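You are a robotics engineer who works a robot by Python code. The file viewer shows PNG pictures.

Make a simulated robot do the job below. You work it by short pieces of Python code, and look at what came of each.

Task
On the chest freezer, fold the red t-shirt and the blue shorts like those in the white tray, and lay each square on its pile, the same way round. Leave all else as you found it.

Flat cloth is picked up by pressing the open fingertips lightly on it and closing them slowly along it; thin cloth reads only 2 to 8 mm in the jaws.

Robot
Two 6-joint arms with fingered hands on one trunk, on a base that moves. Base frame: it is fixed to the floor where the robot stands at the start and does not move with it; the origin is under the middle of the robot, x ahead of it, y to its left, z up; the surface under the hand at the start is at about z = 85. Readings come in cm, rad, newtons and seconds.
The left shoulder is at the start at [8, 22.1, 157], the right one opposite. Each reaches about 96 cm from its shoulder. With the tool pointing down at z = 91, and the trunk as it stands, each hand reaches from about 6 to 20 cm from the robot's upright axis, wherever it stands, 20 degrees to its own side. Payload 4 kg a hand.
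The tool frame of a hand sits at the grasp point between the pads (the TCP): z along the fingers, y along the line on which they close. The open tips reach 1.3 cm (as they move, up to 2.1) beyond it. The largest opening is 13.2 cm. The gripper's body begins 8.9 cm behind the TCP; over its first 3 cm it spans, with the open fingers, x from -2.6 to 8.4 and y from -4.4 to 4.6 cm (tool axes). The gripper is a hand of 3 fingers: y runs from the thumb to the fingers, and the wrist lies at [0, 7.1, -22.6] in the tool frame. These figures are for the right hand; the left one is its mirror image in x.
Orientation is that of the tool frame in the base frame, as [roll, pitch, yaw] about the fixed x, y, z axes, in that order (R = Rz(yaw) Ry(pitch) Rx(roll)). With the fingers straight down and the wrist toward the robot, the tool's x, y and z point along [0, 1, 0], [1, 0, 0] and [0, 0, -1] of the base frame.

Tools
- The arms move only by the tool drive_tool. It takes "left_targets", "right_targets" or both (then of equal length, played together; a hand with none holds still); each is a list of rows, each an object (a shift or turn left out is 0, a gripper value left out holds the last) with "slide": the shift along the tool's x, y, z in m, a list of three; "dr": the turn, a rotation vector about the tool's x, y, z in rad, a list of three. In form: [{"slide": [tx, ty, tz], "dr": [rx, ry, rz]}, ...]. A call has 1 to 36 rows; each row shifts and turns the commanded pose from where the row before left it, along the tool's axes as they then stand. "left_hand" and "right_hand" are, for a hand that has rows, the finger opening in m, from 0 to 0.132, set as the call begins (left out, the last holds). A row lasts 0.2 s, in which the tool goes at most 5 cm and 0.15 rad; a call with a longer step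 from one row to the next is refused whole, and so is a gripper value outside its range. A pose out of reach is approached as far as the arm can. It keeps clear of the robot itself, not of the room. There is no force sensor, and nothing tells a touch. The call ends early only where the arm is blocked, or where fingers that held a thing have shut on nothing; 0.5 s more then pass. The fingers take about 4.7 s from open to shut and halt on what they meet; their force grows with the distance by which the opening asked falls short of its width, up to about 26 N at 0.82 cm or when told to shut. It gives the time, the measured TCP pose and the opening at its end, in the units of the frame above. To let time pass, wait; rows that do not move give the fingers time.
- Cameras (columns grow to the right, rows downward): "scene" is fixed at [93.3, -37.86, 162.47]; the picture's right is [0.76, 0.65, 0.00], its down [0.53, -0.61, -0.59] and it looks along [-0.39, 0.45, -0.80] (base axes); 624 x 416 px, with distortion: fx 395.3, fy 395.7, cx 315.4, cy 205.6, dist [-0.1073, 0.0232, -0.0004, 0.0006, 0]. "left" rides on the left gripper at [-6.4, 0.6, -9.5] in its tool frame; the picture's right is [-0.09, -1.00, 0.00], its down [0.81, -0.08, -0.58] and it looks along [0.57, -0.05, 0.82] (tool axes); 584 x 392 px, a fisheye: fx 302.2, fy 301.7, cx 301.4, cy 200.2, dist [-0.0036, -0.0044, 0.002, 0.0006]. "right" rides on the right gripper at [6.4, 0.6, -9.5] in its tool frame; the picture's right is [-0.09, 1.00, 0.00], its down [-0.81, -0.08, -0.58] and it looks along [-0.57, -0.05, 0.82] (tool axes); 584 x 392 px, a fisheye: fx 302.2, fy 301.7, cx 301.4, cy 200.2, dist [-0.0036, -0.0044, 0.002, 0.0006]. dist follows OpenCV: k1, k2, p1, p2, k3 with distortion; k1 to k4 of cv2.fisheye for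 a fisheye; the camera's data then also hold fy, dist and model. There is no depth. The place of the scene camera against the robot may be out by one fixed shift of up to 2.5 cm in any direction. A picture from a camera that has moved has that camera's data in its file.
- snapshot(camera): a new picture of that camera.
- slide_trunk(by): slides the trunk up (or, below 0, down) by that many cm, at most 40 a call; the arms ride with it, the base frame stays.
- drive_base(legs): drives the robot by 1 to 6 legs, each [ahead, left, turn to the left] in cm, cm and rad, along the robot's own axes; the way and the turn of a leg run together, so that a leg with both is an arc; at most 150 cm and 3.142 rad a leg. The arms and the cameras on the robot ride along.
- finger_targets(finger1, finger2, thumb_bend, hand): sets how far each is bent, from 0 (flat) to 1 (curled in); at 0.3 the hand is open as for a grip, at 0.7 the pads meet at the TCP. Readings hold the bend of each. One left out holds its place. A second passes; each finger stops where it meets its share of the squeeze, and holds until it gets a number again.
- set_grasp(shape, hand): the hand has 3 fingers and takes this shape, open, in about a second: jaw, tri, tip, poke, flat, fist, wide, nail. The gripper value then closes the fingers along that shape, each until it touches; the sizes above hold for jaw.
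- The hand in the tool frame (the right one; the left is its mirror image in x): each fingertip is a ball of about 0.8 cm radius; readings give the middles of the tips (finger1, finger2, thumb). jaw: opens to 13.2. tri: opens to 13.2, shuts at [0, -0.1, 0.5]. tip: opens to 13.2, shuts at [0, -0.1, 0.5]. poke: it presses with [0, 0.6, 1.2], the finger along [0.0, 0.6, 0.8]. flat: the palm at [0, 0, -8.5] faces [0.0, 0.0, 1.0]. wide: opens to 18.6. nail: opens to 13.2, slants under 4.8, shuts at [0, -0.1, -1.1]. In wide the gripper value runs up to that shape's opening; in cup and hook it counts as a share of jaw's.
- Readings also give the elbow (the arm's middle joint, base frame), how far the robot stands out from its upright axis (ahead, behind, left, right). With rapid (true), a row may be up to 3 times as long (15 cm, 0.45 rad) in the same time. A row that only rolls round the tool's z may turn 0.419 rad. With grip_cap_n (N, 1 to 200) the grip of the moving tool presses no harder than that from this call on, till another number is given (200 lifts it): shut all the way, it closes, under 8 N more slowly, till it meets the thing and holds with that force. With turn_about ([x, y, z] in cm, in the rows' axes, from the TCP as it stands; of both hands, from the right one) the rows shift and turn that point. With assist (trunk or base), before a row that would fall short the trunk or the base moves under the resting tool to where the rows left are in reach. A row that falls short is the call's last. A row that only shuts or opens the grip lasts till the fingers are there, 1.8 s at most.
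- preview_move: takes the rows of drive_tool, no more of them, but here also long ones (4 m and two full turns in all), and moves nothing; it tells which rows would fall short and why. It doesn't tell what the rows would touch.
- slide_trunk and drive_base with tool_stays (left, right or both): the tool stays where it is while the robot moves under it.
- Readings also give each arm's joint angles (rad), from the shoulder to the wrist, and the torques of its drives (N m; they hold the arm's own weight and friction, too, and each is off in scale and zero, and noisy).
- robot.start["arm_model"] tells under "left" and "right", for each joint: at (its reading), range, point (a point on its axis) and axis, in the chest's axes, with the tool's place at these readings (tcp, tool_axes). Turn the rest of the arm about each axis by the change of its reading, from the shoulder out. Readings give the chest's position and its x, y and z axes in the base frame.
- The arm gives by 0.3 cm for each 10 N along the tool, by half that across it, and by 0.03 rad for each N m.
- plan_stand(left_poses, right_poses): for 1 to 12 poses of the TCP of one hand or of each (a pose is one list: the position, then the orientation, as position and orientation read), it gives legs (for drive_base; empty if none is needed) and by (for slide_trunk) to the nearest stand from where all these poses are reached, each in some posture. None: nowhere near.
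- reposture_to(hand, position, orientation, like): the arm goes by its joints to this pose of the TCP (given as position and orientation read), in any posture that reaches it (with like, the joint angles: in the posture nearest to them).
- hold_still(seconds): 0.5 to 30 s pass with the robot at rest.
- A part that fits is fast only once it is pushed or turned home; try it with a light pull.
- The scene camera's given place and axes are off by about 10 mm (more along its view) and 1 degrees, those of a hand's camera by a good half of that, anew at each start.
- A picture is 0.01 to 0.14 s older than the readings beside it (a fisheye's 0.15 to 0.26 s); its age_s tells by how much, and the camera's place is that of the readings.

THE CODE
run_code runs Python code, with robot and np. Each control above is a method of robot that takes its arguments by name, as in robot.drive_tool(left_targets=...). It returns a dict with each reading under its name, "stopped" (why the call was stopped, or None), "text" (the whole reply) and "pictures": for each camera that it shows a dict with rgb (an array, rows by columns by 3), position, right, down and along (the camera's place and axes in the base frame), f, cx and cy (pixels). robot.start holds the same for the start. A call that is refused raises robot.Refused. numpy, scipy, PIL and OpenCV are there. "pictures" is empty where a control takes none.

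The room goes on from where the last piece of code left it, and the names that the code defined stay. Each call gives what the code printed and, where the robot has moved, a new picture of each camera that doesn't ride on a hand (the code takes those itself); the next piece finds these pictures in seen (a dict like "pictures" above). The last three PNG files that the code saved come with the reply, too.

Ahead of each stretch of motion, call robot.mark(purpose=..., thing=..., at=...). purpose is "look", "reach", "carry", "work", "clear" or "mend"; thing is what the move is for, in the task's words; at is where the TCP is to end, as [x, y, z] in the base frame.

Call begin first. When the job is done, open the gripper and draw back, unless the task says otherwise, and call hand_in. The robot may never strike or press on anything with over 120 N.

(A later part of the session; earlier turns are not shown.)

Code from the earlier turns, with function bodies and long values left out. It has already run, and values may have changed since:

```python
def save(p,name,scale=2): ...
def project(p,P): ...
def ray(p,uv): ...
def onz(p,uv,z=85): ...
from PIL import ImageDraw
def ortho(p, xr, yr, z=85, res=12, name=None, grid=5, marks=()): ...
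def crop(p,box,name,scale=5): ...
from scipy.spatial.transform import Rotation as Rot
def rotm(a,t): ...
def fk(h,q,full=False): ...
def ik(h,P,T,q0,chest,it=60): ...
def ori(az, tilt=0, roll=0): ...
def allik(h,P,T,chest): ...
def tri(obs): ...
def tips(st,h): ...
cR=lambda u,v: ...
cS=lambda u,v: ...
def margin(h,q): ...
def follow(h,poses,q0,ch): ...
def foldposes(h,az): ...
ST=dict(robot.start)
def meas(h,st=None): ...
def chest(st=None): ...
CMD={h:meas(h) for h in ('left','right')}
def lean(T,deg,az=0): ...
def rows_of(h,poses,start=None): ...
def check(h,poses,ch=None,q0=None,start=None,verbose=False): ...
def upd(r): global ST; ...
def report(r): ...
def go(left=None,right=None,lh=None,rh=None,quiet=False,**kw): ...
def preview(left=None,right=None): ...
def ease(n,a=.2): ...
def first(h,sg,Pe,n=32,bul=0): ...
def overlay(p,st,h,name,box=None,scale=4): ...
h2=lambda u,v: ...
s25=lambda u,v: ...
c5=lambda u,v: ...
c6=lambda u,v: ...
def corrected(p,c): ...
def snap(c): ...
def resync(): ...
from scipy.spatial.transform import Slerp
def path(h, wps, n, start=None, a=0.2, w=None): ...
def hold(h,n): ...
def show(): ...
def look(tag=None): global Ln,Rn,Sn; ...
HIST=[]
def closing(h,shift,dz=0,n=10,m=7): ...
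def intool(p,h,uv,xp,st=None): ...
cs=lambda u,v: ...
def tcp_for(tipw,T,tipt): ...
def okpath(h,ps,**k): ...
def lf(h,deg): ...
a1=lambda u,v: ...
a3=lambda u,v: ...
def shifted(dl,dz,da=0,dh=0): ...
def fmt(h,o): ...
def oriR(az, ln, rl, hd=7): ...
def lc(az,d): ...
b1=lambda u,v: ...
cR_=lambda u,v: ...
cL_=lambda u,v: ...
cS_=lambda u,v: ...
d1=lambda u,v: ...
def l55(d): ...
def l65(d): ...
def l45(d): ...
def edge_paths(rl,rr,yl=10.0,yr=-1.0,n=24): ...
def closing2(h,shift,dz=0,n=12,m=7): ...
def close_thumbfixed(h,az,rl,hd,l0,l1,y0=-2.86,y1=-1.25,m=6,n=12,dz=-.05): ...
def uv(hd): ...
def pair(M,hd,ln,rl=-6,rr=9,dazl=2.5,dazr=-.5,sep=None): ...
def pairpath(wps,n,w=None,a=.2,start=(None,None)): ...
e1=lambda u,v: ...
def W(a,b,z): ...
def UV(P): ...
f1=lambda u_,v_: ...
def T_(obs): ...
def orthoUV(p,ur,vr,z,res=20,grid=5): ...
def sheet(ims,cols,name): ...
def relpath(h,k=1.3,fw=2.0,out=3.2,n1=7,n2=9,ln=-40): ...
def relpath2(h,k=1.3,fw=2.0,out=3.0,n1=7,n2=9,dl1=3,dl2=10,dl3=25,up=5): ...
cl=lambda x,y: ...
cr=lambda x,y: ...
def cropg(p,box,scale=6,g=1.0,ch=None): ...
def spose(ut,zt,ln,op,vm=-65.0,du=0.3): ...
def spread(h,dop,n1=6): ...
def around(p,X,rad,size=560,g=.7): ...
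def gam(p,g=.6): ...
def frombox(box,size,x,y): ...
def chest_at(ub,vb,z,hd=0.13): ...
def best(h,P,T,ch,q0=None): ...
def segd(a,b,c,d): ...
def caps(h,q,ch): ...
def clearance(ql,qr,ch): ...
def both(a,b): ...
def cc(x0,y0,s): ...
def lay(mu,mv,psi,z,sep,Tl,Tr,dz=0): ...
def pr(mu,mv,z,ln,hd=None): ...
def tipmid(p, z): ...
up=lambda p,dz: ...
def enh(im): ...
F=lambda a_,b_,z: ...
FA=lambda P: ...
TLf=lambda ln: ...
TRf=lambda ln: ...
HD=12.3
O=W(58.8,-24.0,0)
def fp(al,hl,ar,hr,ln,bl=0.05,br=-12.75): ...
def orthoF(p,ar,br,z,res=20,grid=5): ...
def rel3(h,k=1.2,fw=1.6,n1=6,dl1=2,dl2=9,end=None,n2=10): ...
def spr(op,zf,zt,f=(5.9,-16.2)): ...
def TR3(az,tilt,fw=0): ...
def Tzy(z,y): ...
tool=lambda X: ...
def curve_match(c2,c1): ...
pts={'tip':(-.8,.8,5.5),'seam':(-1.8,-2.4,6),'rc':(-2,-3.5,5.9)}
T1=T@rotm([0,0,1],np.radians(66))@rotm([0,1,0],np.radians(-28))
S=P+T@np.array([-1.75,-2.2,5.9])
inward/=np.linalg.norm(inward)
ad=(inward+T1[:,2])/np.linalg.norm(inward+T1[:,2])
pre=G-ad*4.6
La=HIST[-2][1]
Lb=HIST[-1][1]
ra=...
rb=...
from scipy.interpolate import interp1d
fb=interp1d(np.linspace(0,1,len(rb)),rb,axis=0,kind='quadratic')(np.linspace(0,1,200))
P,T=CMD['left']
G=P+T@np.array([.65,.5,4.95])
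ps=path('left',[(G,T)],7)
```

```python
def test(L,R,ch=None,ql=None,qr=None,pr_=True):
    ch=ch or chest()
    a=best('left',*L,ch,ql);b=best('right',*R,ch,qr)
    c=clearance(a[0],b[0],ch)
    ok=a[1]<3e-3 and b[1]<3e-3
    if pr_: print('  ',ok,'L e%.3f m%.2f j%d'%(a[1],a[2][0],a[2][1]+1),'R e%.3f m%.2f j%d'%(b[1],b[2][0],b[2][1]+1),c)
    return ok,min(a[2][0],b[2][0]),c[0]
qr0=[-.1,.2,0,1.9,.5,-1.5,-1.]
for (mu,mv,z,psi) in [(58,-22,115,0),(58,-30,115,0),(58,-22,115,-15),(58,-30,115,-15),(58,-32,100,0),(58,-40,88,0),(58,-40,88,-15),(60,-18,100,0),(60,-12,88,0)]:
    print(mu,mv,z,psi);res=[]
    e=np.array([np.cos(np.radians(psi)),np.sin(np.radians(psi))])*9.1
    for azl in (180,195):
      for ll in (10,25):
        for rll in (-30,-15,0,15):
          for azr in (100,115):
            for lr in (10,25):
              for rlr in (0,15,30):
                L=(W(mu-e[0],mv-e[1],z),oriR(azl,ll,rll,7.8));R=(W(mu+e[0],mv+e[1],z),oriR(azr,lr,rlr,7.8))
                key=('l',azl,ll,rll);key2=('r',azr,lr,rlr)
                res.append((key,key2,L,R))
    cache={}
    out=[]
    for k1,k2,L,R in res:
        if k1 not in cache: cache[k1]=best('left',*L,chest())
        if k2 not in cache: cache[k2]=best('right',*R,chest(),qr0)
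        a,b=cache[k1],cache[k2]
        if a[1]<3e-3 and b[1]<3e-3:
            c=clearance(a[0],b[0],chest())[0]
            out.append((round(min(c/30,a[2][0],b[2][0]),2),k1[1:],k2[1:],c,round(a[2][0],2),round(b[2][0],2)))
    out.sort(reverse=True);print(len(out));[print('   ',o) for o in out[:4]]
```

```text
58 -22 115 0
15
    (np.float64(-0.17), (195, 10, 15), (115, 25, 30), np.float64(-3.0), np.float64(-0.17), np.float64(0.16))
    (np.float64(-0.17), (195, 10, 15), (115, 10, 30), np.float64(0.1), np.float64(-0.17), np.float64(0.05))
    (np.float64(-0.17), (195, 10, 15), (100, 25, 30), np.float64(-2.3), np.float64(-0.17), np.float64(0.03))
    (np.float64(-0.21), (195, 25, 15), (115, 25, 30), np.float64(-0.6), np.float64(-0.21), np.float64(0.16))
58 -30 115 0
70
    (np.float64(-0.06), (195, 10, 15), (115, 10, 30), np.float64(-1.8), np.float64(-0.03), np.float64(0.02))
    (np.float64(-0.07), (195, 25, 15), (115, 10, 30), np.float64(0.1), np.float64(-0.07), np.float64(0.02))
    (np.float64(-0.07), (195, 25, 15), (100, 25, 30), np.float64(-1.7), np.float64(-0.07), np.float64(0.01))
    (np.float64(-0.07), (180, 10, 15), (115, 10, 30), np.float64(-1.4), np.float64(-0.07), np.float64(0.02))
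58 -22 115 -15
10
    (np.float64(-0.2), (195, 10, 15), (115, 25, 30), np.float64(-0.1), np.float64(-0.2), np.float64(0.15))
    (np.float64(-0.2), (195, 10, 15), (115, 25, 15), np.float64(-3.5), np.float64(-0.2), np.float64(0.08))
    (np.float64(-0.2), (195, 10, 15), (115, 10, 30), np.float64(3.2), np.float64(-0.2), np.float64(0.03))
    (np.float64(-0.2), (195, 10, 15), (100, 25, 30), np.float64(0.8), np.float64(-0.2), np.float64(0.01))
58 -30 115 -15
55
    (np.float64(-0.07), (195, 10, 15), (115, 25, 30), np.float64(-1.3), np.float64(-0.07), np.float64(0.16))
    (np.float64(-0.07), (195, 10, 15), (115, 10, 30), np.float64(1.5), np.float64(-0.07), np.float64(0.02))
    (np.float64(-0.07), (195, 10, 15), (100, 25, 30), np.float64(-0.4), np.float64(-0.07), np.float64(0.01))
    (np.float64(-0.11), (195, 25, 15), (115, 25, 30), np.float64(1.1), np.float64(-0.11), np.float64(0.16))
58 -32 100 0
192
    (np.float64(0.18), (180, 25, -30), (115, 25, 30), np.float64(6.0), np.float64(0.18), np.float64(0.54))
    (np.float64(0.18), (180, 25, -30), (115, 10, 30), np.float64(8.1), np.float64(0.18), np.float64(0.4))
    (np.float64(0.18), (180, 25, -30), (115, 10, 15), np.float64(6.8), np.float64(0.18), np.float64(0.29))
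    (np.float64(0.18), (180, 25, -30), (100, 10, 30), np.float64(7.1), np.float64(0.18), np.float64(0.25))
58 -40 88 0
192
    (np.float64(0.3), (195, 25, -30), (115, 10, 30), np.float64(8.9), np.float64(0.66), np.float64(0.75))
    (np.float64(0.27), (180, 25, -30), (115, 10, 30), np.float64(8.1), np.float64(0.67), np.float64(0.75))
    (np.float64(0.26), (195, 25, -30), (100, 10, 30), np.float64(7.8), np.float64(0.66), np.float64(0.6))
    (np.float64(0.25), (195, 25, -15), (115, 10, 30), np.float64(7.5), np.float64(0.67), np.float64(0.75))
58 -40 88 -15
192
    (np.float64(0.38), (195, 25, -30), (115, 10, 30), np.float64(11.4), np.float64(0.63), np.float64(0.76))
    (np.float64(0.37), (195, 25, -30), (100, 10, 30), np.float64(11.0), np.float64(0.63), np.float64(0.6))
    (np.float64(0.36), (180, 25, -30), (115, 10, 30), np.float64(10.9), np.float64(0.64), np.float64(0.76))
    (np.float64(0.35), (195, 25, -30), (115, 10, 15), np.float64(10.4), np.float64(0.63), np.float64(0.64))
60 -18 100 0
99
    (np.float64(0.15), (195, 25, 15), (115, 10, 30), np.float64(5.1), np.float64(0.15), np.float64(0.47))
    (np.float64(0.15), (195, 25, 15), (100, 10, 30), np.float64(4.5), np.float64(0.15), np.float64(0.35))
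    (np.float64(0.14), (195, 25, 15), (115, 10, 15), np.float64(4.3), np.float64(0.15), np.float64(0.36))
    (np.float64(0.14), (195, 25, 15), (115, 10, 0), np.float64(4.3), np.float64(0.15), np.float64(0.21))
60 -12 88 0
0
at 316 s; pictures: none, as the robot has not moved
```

```python
from scipy.optimize import minimize
def keyp(mu,mv,z,psi,azl,ll,rl,azr,lr,rr,sep=18.3):
    e=np.array([np.cos(np.radians(psi)),np.sin(np.radians(psi))])*sep/2;hd=7.8+psi
    return (W(mu-e[0],mv-e[1],z),oriR(hd+180+azl,ll,rl,hd)),(W(mu+e[0],mv+e[1],z),oriR(hd+90+azr,lr,rr,hd))
ql0=np.array(ST['left_joint angles']);qr0=np.array([0.1,.3,0,1.7,.6,-1.5,-.9])
for cz in (152,157):
  ch=chest_at(9.9,-35,cz)
  for psi in (0,-15,-25):
    print('chest',cz,'psi',psi)
    for nm,mv,z,rl,rr in [('hang',-24,114,0,10),('half',-31,100,10,20),('end',-40,88,30,35)]:
        out=[]
        for mu in (60,63,66,69):
          for azl in (0,15,30):
            for ll in (10,25):
              a=best('left',*keyp(mu,mv,z,psi,azl,ll,rl,0,0,0)[0],ch,ql0)
              if a[1]>3e-3: continue
              for azr in (0,20):
                for lr in (0,15):
                  b=best('right',*keyp(mu,mv,z,psi,azl,ll,rl,azr,lr,rr)[1],ch,qr0)
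                  if b[1]>3e-3: continue
                  c=clearance(a[0],b[0],ch)[0]
                  out.append((round(float(min(c/30,a[2][0],b[2][0])),2),mu,azl,ll,azr,lr,float(c),round(float(a[2][0]),2),round(float(b[2][0]),2)))
        out.sort(reverse=True);print('  ',nm,out[:3])
```

```text
chest 152 psi 0
   hang [(0.02, 69, 30, 25, 20, 0, 0.7, 0.02, 0.24), (0.01, 69, 0, 10, 20, 0, 0.4, 0.04, 0.24), (-0.01, 69, 15, 25, 20, 0, 2.5, -0.01, 0.24)]
   half [(0.19, 69, 30, 25, 0, 0, 5.7, 0.51, 0.19), (0.19, 69, 15, 25, 0, 0, 6.5, 0.46, 0.19), (0.19, 69, 0, 25, 0, 0, 6.2, 0.42, 0.19)]
   end [(0.24, 66, 30, 25, 20, 0, 7.2, 0.52, 0.43), (0.23, 66, 15, 25, 20, 0, 7.0, 0.68, 0.43), (0.23, 63, 30, 25, 0, 0, 7.0, 0.46, 0.49)]
chest 152 psi -15
   hang [(0.04, 69, 30, 10, 20, 0, 2.9, 0.04, 0.1), (0.03, 69, 30, 10, 0, 0, 4.4, 0.04, 0.03), (0.02, 69, 15, 10, 20, 0, 3.5, 0.02, 0.1)]
   half [(0.24, 69, 30, 25, 0, 0, 7.2, 0.38, 0.29), (0.24, 69, 15, 25, 20, 0, 7.3, 0.36, 0.41), (0.22, 69, 15, 25, 0, 0, 6.5, 0.36, 0.29)]
   end [(0.26, 69, 30, 25, 20, 0, 7.8, 0.85, 0.38), (0.26, 66, 30, 25, 20, 0, 7.8, 0.79, 0.61), (0.23, 69, 15, 25, 20, 0, 7.0, 0.94, 0.38)]
chest 152 psi -25
   hang [(0.01, 69, 30, 10, 20, 15, 0.9, 0.03, 0.01), (-0.05, 69, 30, 25, 20, 15, 4.5, -0.05, 0.01)]
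   half [(0.27, 69, 30, 25, 20, 0, 8.1, 0.34, 0.32), (0.24, 66, 30, 25, 20, 0, 8.1, 0.28, 0.24), (0.24, 66, 15, 25, 20, 0, 7.3, 0.26, 0.24)]
   end [(0.26, 69, 30, 25, 20, 0, 7.8, 0.99, 0.53), (0.26, 66, 30, 25, 20, 0, 7.8, 0.96, 0.72), (0.26, 63, 30, 25, 20, 0, 7.8, 0.88, 0.69)]
chest 157 psi 0
   hang [(0.1, 69, 30, 25, 20, 0, 3.1, 0.12, 0.26), (0.09, 69, 15, 25, 20, 0, 4.7, 0.09, 0.26), (0.07, 69, 0, 25, 20, 0, 5.4, 0.07, 0.26)]
   half [(0.24, 66, 30, 25, 0, 0, 7.2, 0.59, 0.25), (0.22, 66, 15, 25, 0, 0, 6.5, 0.55, 0.25), (0.21, 66, 0, 25, 0, 0, 6.2, 0.51, 0.25)]
   end [(0.26, 63, 30, 25, 20, 0, 7.8, 0.33, 0.33), (0.23, 63, 15, 25, 20, 0, 7.0, 0.5, 0.33), (0.23, 60, 30, 25, 20, 0, 6.9, 0.43, 0.56)]
chest 157 psi -15
   hang [(0.12, 69, 30, 10, 20, 0, 3.5, 0.12, 0.22), (0.08, 69, 15, 10, 20, 0, 4.7, 0.08, 0.22), (0.06, 69, 15, 10, 0, 15, 1.8, 0.08, 0.09)]
   half [(0.27, 69, 30, 25, 20, 0, 8.1, 0.53, 0.35), (0.25, 66, 30, 25, 20, 0, 7.6, 0.47, 0.47), (0.24, 69, 15, 25, 20, 0, 7.3, 0.5, 0.35)]
   end [(0.26, 66, 30, 25, 20, 0, 7.8, 0.65, 0.26), (0.26, 63, 30, 25, 20, 0, 7.8, 0.72, 0.53), (0.26, 60, 30, 25, 20, 0, 7.8, 0.68, 0.7)]
chest 157 psi -25
   hang [(0.12, 69, 30, 10, 20, 0, 6.0, 0.12, 0.12), (0.08, 69, 30, 10, 0, 0, 5.4, 0.12, 0.08), (0.05, 69, 30, 25, 20, 15, 5.3, 0.05, 0.11)]
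   half [(0.27, 69, 30, 25, 20, 0, 8.1, 0.48, 0.45), (0.27, 66, 30, 25, 20, 0, 8.1, 0.43, 0.38), (0.27, 63, 30, 25, 20, 0, 8.1, 0.38, 0.31)]
   end [(0.26, 66, 30, 25, 20, 0, 7.8, 0.81, 0.43), (0.26, 63, 30, 25, 20, 0, 7.8, 0.87, 0.64), (0.26, 60, 30, 25, 20, 0, 7.8, 0.8, 0.79)]
at 316 s; pictures: none, as the robot has not moved
```

```python
ch2=chest_at(9.9,-35,157)
print(chest(),ch2)
L0=(CMD['left'][0]+[0,0,5],CMD['left'][1]);R0=(CMD['right'][0]+[0,0,5],CMD['right'][1])
def spreadpath(L0,R0,L1,R1,n,sep0=None):
    s=np.clip(ease(n,.25),0,1);M0=(L0[0]+R0[0])/2;M1=(L1[0]+R1[0])/2
    d0=R0[0]-L0[0];d1=R1[0]-L1[0];l0,l1=np.linalg.norm(d0),np.linalg.norm(d1)
    ax=np.cross(d0,d1);ang=np.arctan2(np.linalg.norm(ax),d0@d1);ax/=max(np.linalg.norm(ax),1e-9)
    sl=Slerp([0,1],Rot.from_matrix([L0[1],L1[1]]));sr=Slerp([0,1],Rot.from_matrix([R0[1],R1[1]]))
    a=[];b=[]
    for x in s:
        d=rotm(ax,ang*x)@d0/l0*(l0+(l1-l0)*x**2);M=M0+(M1-M0)*x
        a.append((M-d/2,sl(x).as_matrix()));b.append((M+d/2,sr(x).as_matrix()))
    return a,b
for mv,psi,azl,ll,azr in [(-23,-10,20,15,15),(-26,-10,20,15,15),(-23,-5,15,20,15),(-25,-12,25,12,15)]:
    L1,R1=keyp(68.5,mv,113.5,psi,azl,ll,0,azr,0,10,sep=18.2)
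    a,b=spreadpath(L0,R0,L1,R1,20)
    ol=check('left',a,ch=ch2,start=L0);orr=check('right',b,ch=ch2,start=R0)
    print([float(clearance(x[0],y[0],ch2)[0]) for x,y in zip(ol,orr)])
print(O,UV(O),HD)
```

```text
(array([ 14.98, -33.39, 151.94]), array([[ 0.99, -0.13,  0.  ],
       [ 0.13,  0.99,  0.  ],
       [-0.  , -0.  ,  1.  ]])) (array([ 14.99, -33.49, 157.  ]), array([[ 0.99, -0.13,  0.  ],
       [ 0.13,  0.99,  0.  ],
       [-0.  , -0.  ,  1.  ]]))
left n 20 maxerr 0.000 margin 0.08 j4 row17 step 0.9cm 0.043rad dq 0.10 qend [-0.27 -0.13  0.    2.24 -0.33 -1.21 -2.68]
right n 20 maxerr 0.000 margin 0.18 j4 row19 step 1.3cm 0.107rad dq 0.14 qend [-0.56  1.06  0.    0.46 -0.49 -1.73 -1.12]
[7.5, 7.6, 7.7, 7.9, 8.0, 7.7, 7.4, 6.8, 6.1, 5.6, 5.1, 4.8, 4.5, 4.4, 4.5, 4.6, 4.9, 5.3, 5.6, 5.7]
left n 20 maxerr 0.000 margin 0.10 j4 row17 step 0.7cm 0.043rad dq 0.09 qend [-0.37 -0.1   0.    2.21 -0.4  -1.24 -2.61]
right n 20 maxerr 0.000 margin 0.19 j6 row16 step 1.2cm 0.107rad dq 0.12 qend [-0.52  0.95  0.    0.69 -0.51 -1.81 -1.21]
[7.5, 7.6, 7.7, 7.9, 8.0, 7.7, 7.2, 6.4, 5.7, 5.0, 4.6, 4.1, 3.8, 3.6, 3.5, 3.5, 3.6, 3.7, 3.8, 3.8]
left n 20 maxerr 0.000 margin 0.07 j4 row19 step 0.8cm 0.037rad dq 0.08 qend [-0.33 -0.18  0.    2.25 -0.42 -1.11 -2.6 ]
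right n 20 maxerr 0.000 margin 0.13 j4 row19 step 1.3cm 0.102rad dq 0.15 qend [-0.57  1.09  0.    0.41 -0.51 -1.67 -1.18]
[7.5, 7.6, 7.7, 7.9, 8.0, 7.7, 7.5, 6.8, 6.1, 5.6, 5.1, 4.8, 4.5, 4.5, 4.5, 4.8, 5.2, 5.7, 6.2, 6.2]
left n 20 maxerr 0.000 margin 0.11 j4 row15 step 0.8cm 0.047rad dq 0.10 qend [-0.33 -0.08  0.    2.2  -0.38 -1.31 -2.61]
right n 20 maxerr 0.000 margin 0.18 j6 row16 step 1.2cm 0.110rad dq 0.13 qend [-0.53  0.97  0.    0.64 -0.5  -1.81 -1.16]
[7.5, 7.5, 7.7, 7.8, 8.0, 7.7, 7.0, 6.2, 5.5, 4.8, 4.3, 3.9, 3.7, 3.5, 3.4, 3.4, 3.5, 3.5, 3.6, 3.6]
[ 61.51 -15.8    0.  ] [ 58.8 -24.    0. ] 12.3
at 316 s; pictures: none, as the robot has not moved
```

```python
L1,R1=keyp(68.3,-24,113.5,-10,20,15,0,15,0,10,sep=18.2)
robot.mark(purpose='mend',thing='blue shorts',at=list(map(float,L1[0])))
r=robot.slide_trunk(by=5);upd(r);resync();print(chest()[0],CMD['left'][0],CMD['right'][0],r['stopped'])
a,b=spreadpath(CMD['left'],CMD['right'],L1,R1,20)
if both(a,b):
    go(left=a,right=b);robot.hold_still(seconds=.5);show();look();save(Sn,'scene.png')
```

```text
[ 15.02 -33.38 156.9 ] [ 66.66 -23.43 109.42] [ 72.13 -24.56 126.06] None
left n 20 maxerr 0.000 margin 0.08 j4 row18 step 0.8cm 0.042rad dq 0.09 qend [-0.31 -0.13  0.    2.24 -0.36 -1.23 -2.65]
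right n 20 maxerr 0.000 margin 0.19 j4 row0 step 1.2cm 0.108rad dq 0.13 qend [-0.55  1.    0.    0.6  -0.5  -1.78 -1.16]
clearance (np.float64(4.0), 'wrist', 'fore')
t 321.9 stopped None
  left [ 61.76 -14.12 113.52] err [-0.07  0.04  0.02] rot 0.005 open 0.0
  right [ 79.92 -14.71 113.6 ] err [-0.1   0.15  0.1 ] rot 0.005 open 0.0
left [[-1.1, 0.58, 0.6], [1.2, 0.65, 0.66], [-0.02, -0.52, 0.62]] [0.71, 0.7, 0.7] [0.89, 6.27, -0.92, 9.05, -0.25, 0.63, -0.1] tipz [112.7  112.83 113.05]
right [[1.22, 0.48, 0.42], [-1.23, 0.51, 0.63], [0.03, -0.84, 0.41]] [0.71, 0.71, 0.7] [1.06, 22.01, -1.57, 7.83, -0.35, 0.1, 0.3] tipz [113.21 113.13 113.05]
at 323 s; pictures: scene, left.png, right.png, scene.png
```

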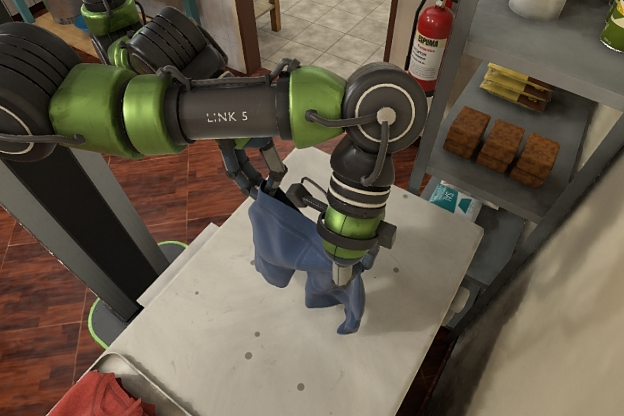

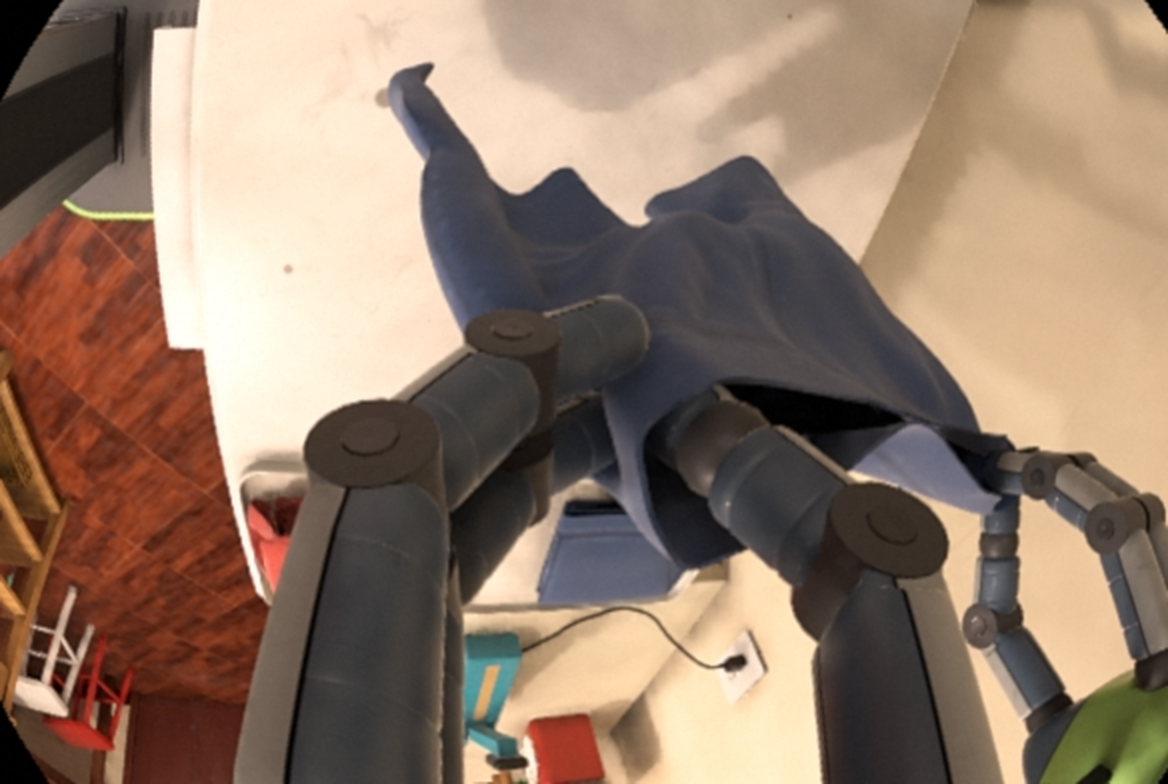

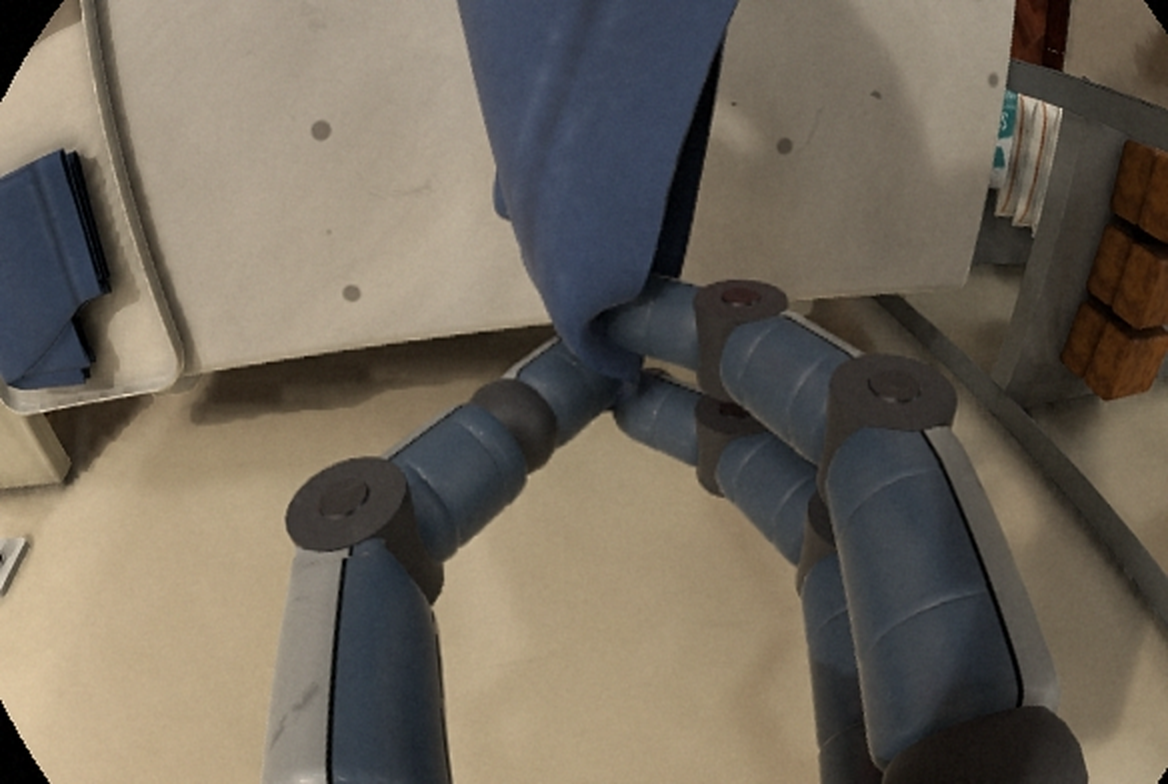

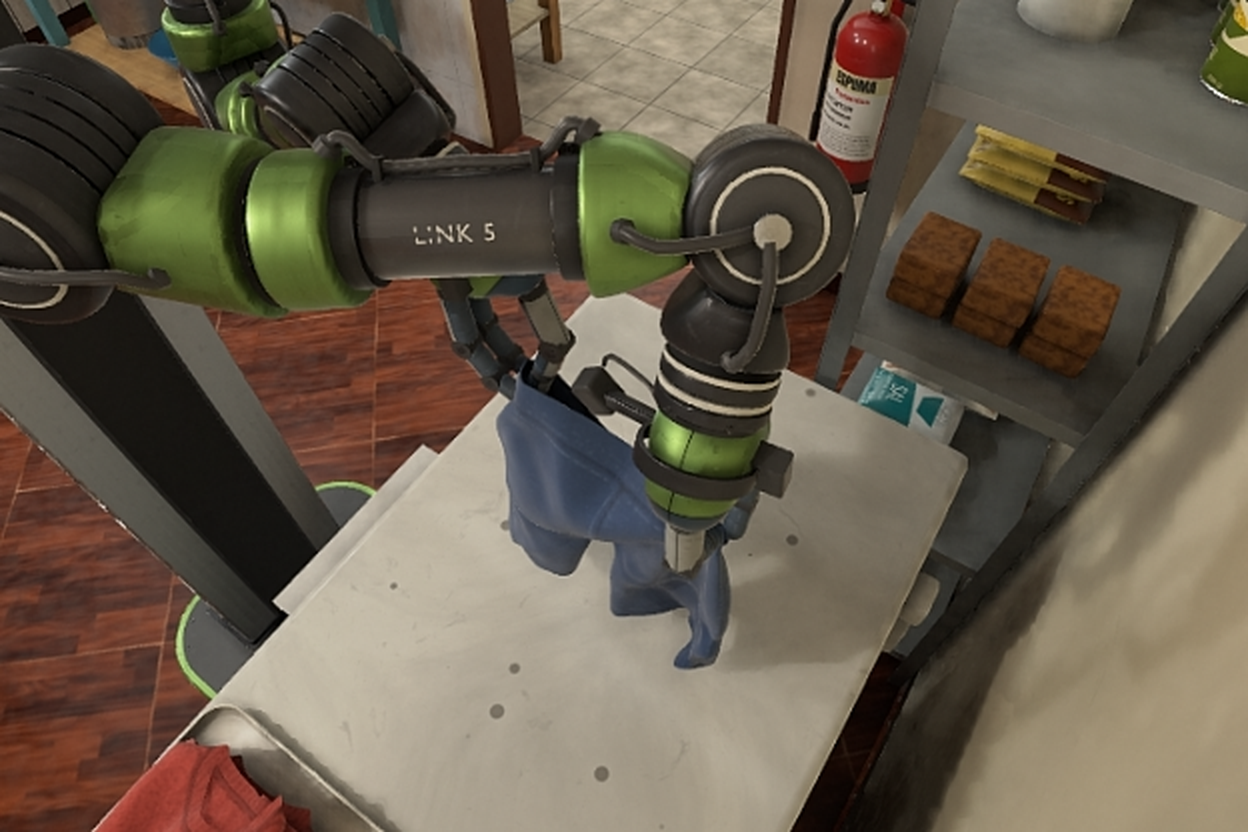

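```python
cropg(Sn,(235,170,385,345),6,.6).save('a.png');cropg(Ln,(180,20,520,290),3,.55).save('b.png')
for nm,px in dict(Aout=(432,65),Aridge=(392,85),Ain=(570,170),Bin=(648,210),Bridge=(745,157)).items():
    print(nm,[np.round(UV(onz(Ln,np.array(px)/2,z)[0]),1) for z in (89,91)])
for nm,px in dict(Bout=(677,662),Bout2=(715,660),Bin=(613,613),Ain=(560,574),Ar=(515,540)).items():
    print('S',nm,[np.round(UV(onz(Sn,np.array(px)/2,z)[0]),1) for z in (89,91)])
print('R',[np.round(UV(onz(Rn,np.array((497,212))/2,z)[0]),1) for z in (89,91,93)])
print(UV(CMD['left'][0]),UV(CMD['right'][0]))
```

```text
Aout [array([ 55.3, -20.5,  89. ]), array([ 55.2, -20.2,  91. ])]
Aridge [array([ 53.4, -21.8,  89. ]), array([ 53.4, -21.4,  91. ])]
Ain [array([ 64. , -25.2,  89. ]), array([ 63.5, -24.6,  91. ])]
Bin [array([ 69.5, -26.8,  89. ]), array([ 68.6, -26.1,  91. ])]
Bridge [array([ 74.6, -22. ,  89. ]), array([ 73.4, -21.6,  91. ])]
S Bout [array([ 76.6, -27.2,  89. ]), array([ 76.9, -27.9,  91. ])]
S Bout2 [array([ 79.4, -25.2,  89. ]), array([ 79.6, -25.9,  91. ])]
S Bin [array([ 69. , -26.5,  89. ]), array([ 69.5, -27.1,  91. ])]
S Ain [array([ 62.5, -26. ,  89. ]), array([ 63.1, -26.7,  91. ])]
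S Ar [array([ 56.5, -25.6,  89. ]), array([ 57.3, -26.2,  91. ])]
R [array([ 81.5, -27.9,  89. ]), array([ 80.9, -27.9,  91. ]), array([ 80.3, -27.9,  93. ])]
[ 59.34 -22.42 113.5 ] [ 77.26 -25.58 113.5 ]
at 323 s; pictures: a.png, b.png
```

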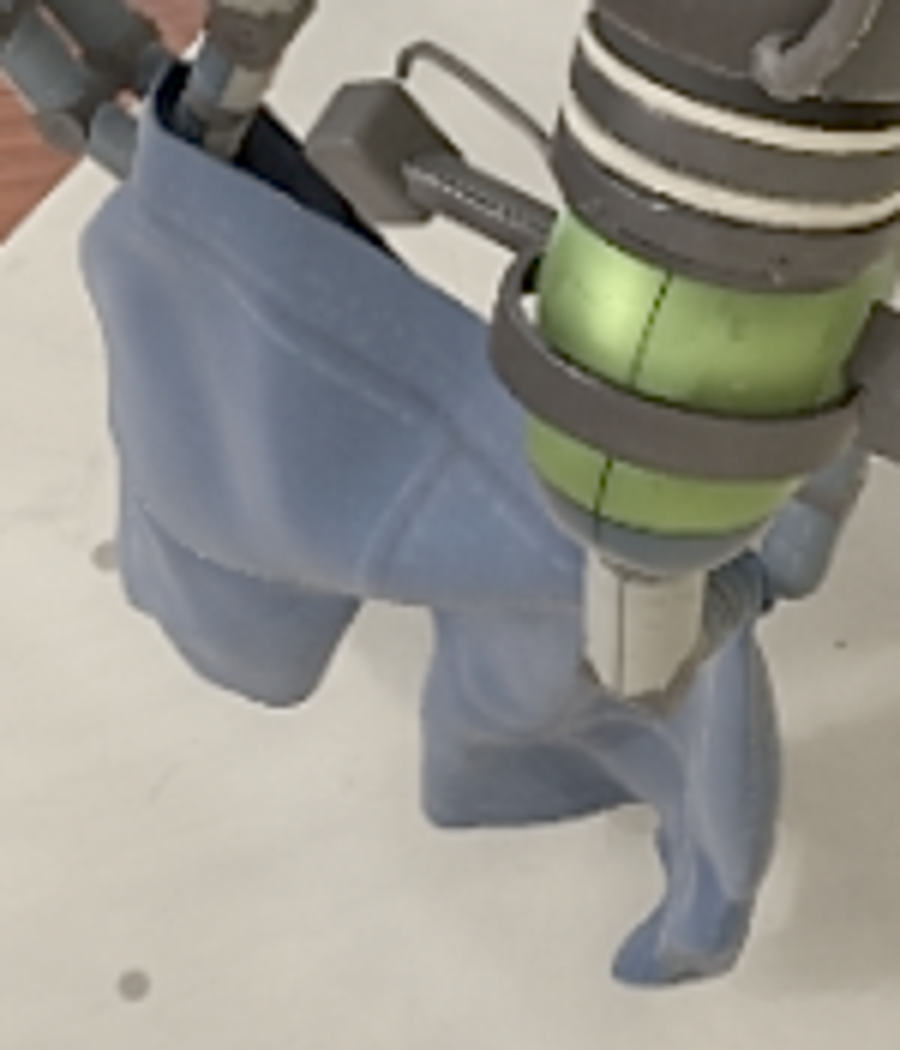

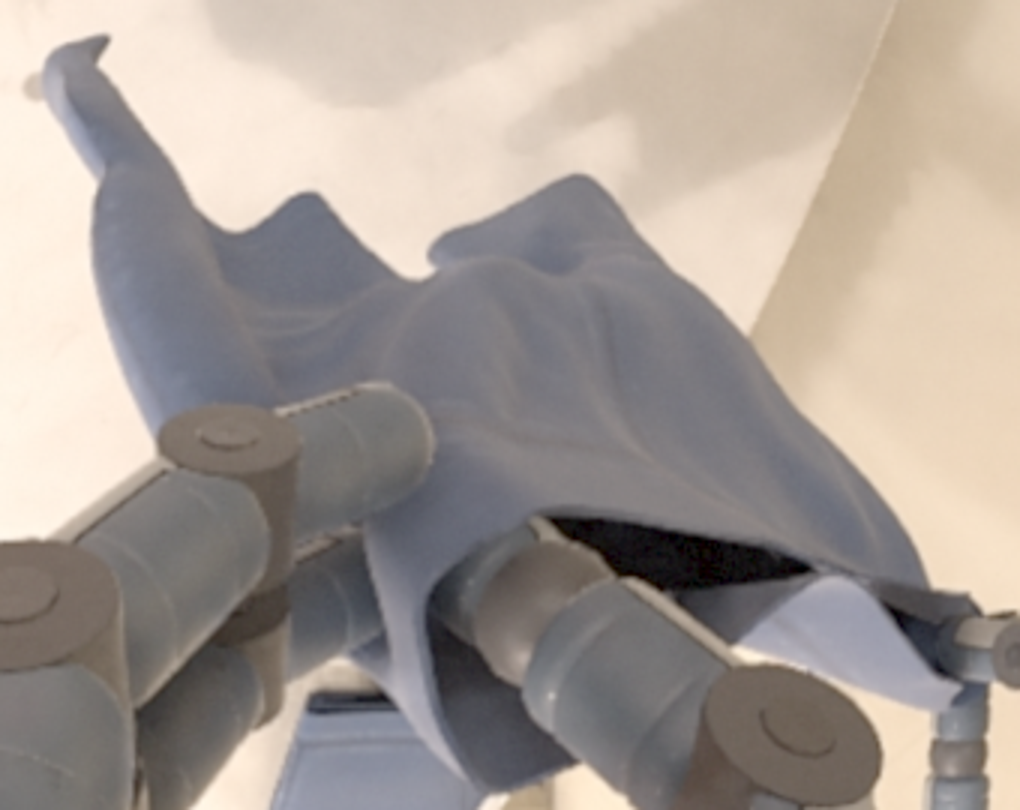

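```python
ql0=np.array(ST['left_joint angles']);qr0=np.array(ST['right_joint angles'])
ch=chest()
for psi in (0,-10):
  for mv in (-52,):
    out=[]
    for mu in (60,63,66):
      for azl in (0,15,30):
        for ll in (10,25,40):
          for rl in (15,30,40):
              a=best('left',*keyp(mu,mv,88.3,psi,azl,ll,rl,0,0,0)[0],ch,ql0)
              if a[1]>3e-3: continue
              for azr in (0,12):
                for lr in (0,10):
                  b=best('right',*keyp(mu,mv,88.3,psi,azl,ll,rl,azr,lr,42)[1],ch,qr0)
                  if b[1]>3e-3: continue
                  c=clearance(a[0],b[0],ch)[0]
                  out.append((round(float(min(c/30,a[2][0],b[2][0])),2),mu,azl,ll,rl,azr,lr,float(c),round(float(a[2][0]),2),round(float(b[2][0]),2)))
    out.sort(reverse=True)
    for rl in (15,30,40):
        for mu in (60,63,66): print(psi,mv,[o for o in out if o[4]==rl and o[1]==mu][:2])
```

```text
0 -52 [(0.23, 60, 0, 25, 15, 0, 0, 6.8, 0.45, 0.43), (0.2, 60, 15, 25, 15, 0, 0, 6.1, 0.27, 0.43)]
0 -52 [(0.24, 63, 0, 25, 15, 12, 0, 7.2, 0.36, 0.27), (0.16, 63, 0, 25, 15, 0, 10, 4.9, 0.36, 0.49)]
0 -52 [(0.18, 66, 0, 25, 15, 12, 10, 5.4, 0.23, 0.33), (0.16, 66, 0, 25, 15, 0, 10, 4.9, 0.23, 0.18)]
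0 -52 []
0 -52 []
0 -52 []
0 -52 []
0 -52 []
0 -52 []
-10 -52 [(0.33, 60, 15, 40, 15, 12, 0, 9.8, 0.43, 0.64), (0.31, 60, 15, 40, 15, 0, 0, 9.3, 0.43, 0.55)]
-10 -52 [(0.33, 63, 15, 40, 15, 12, 0, 9.8, 0.36, 0.44), (0.31, 63, 15, 40, 15, 0, 0, 9.3, 0.36, 0.31)]
-10 -52 [(0.25, 66, 15, 40, 15, 12, 10, 8.0, 0.25, 0.47), (0.25, 66, 15, 40, 15, 0, 10, 7.4, 0.25, 0.38)]
-10 -52 [(0.24, 60, 0, 40, 30, 12, 0, 8.5, 0.24, 0.64), (0.24, 60, 0, 40, 30, 0, 0, 8.3, 0.24, 0.55)]
-10 -52 [(0.21, 63, 0, 25, 30, 12, 0, 6.4, 0.24, 0.44), (0.21, 63, 0, 25, 30, 0, 0, 6.2, 0.24, 0.31)]
-10 -52 [(-0.0, 66, 0, 25, 30, 12, 10, 4.5, -0.0, 0.47), (-0.0, 66, 0, 25, 30, 12, 0, 6.4, -0.0, 0.05)]
-10 -52 []
-10 -52 []
-10 -52 []
at 323 s; pictures: none, as the robot has not moved
```

```python
robot.mark(purpose='mend',thing='blue shorts',at=list(map(float,W(52.5,-38.5,88.3))))
r=robot.drive_base(legs=[[0,12,0]]);upd(r);resync();print(r['stopped'],r['robot x, y, heading'],UV(CMD['left'][0]),UV(CMD['right'][0]))
M=UV((CMD['left'][0]+CMD['right'][0])/2);du,dv=M[0]-68.3,M[1]+24;print(du,dv)
def K(mu,mv,z,azl,ll,rl,azr,lr,rr,sep=18.2): return keyp(mu+du,mv+dv,z,-10,azl,ll,rl,azr,lr,rr,sep)
ks=[K(68,-25.2,110.5,19,15,1,15,0,11),K(66.8,-30,107.5,16,17,5,14,0,15),K(65.5,-35,103.5,12,19,10,13,0,20)]
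ks2=[K(63.8,-42,96.5,6,22,18,11,0,30),K(62.3,-48.5,90.8,2,24,25,9,0,39),K(61.5,-52,88.2,0,25,28,8,0,42)]
a,b=pairpath(ks,14)
if both(a,b):
    go(left=a,right=b);robot.hold_still(seconds=.5);look();save(Sn,'scene.png')
```

```text
None [13.22, -21.22, 0.128] [ 59.41 -10.33 113.53] [ 77.3  -13.43 113.58]
0.05556974372612444 12.123198662493612
left n 14 maxerr 0.000 margin 0.08 j4 row0 step 1.5cm 0.028rad dq 0.05 qend [-0.75 -0.14  0.    1.9  -0.83 -1.07 -2.27]
right n 14 maxerr 0.000 margin 0.22 j6 row0 step 1.5cm 0.019rad dq 0.08 qend [-0.35  0.59  0.    1.08 -0.37 -1.69 -1.29]
clearance (np.float64(2.3), 'fore', 'fore')
t 328.4 stopped None
  left [ 58.96 -13.36 103.53] err [-0.    0.06  0.03] rot 0.004 open 0.0
  right [ 77.1  -14.06 103.56] err [-0.05  0.06  0.06] rot 0.003 open 0.0
at 329 s; pictures: scene, left.png, right.png, scene.png
```

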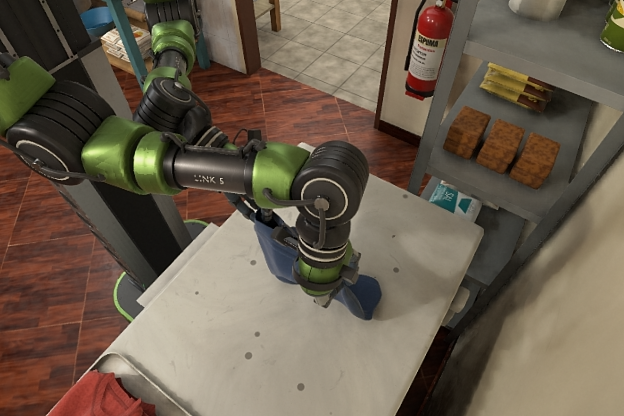

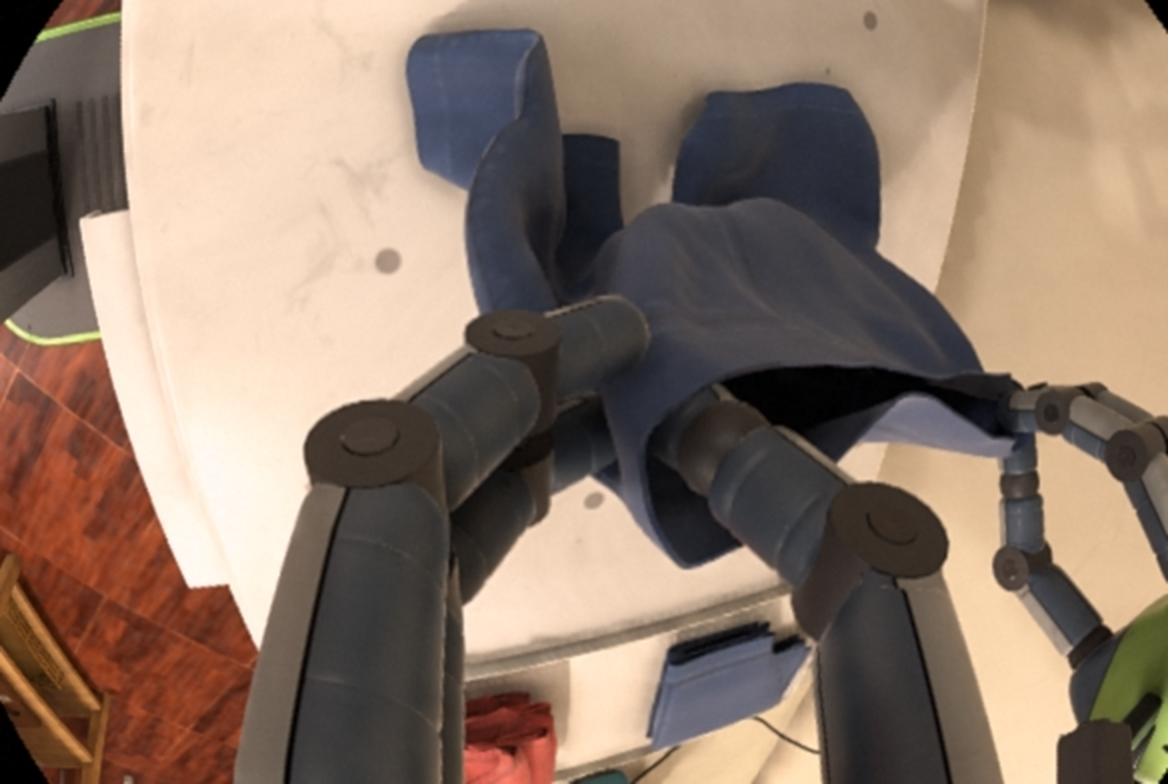

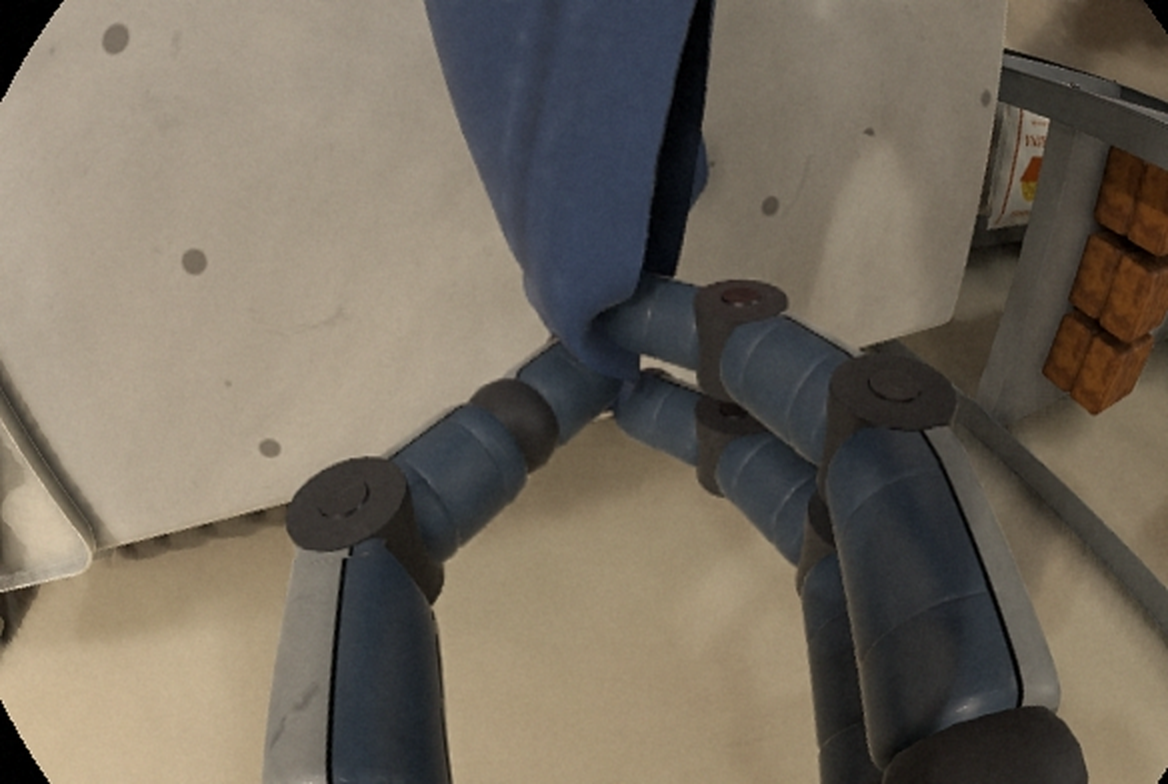

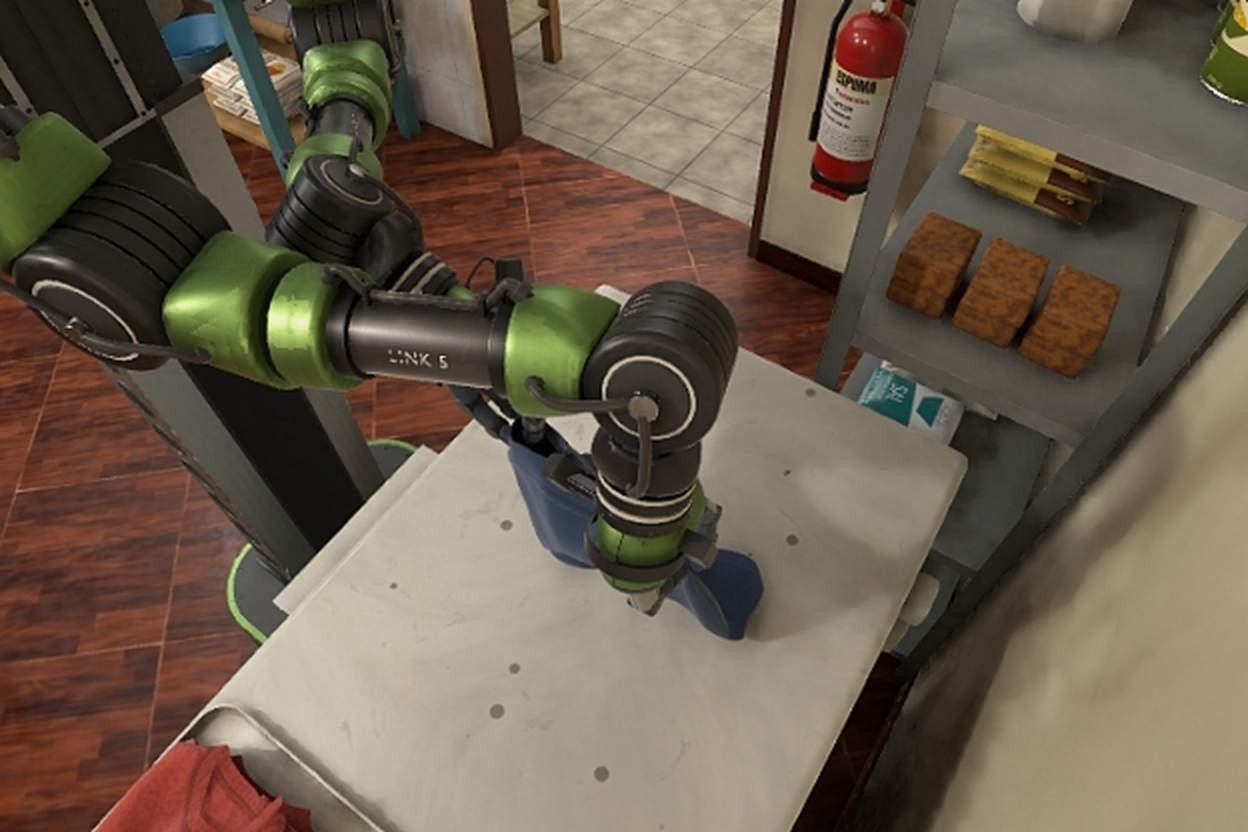

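```python
a,b=pairpath(ks2,18)
if both(a,b):
    go(left=a,right=b);robot.hold_still(seconds=.5);look();save(Sn,'scene.png');show()
```

```text
left n 18 maxerr 0.000 margin 0.36 j4 row17 step 1.6cm 0.033rad dq 0.12 qend [-1.18  0.41  0.    0.64 -1.38 -1.1  -1.69]
right n 18 maxerr 0.000 margin 0.32 j6 row0 step 1.6cm 0.030rad dq 0.05 qend [ 0.11  0.44  0.    0.8   0.04 -1.14 -1.63]
clearance (np.float64(2.3), 'fore', 'fore')
t 333.7 stopped None
  left [ 57.21 -30.77  88.2 ] err [-0.09  0.03  0.  ] rot 0.003 open 0.0
  right [ 75.39 -31.4   88.27] err [-0.1   0.1   0.07] rot 0.005 open 0.0
left [[-1.21, 0.53, 0.6], [1.2, 0.65, 0.66], [-0.02, -0.52, 0.62]] [0.71, 0.7, 0.7] [0.34, 13.59, -0.53, 8.06, -0.74, -0.43, -0.21] tipz [88.09 86.87 87.91]
right [[1.22, 0.48, 0.42], [-1.23, 0.51, 0.63], [0.03, -0.84, 0.41]] [0.71, 0.71, 0.71] [-0.39, 13.34, -1.89, 6.32, 0.2, 0.09, 0.11] tipz [88.16 88.25 87.41]
at 334 s; pictures: scene, left.png, right.png, scene.png
```

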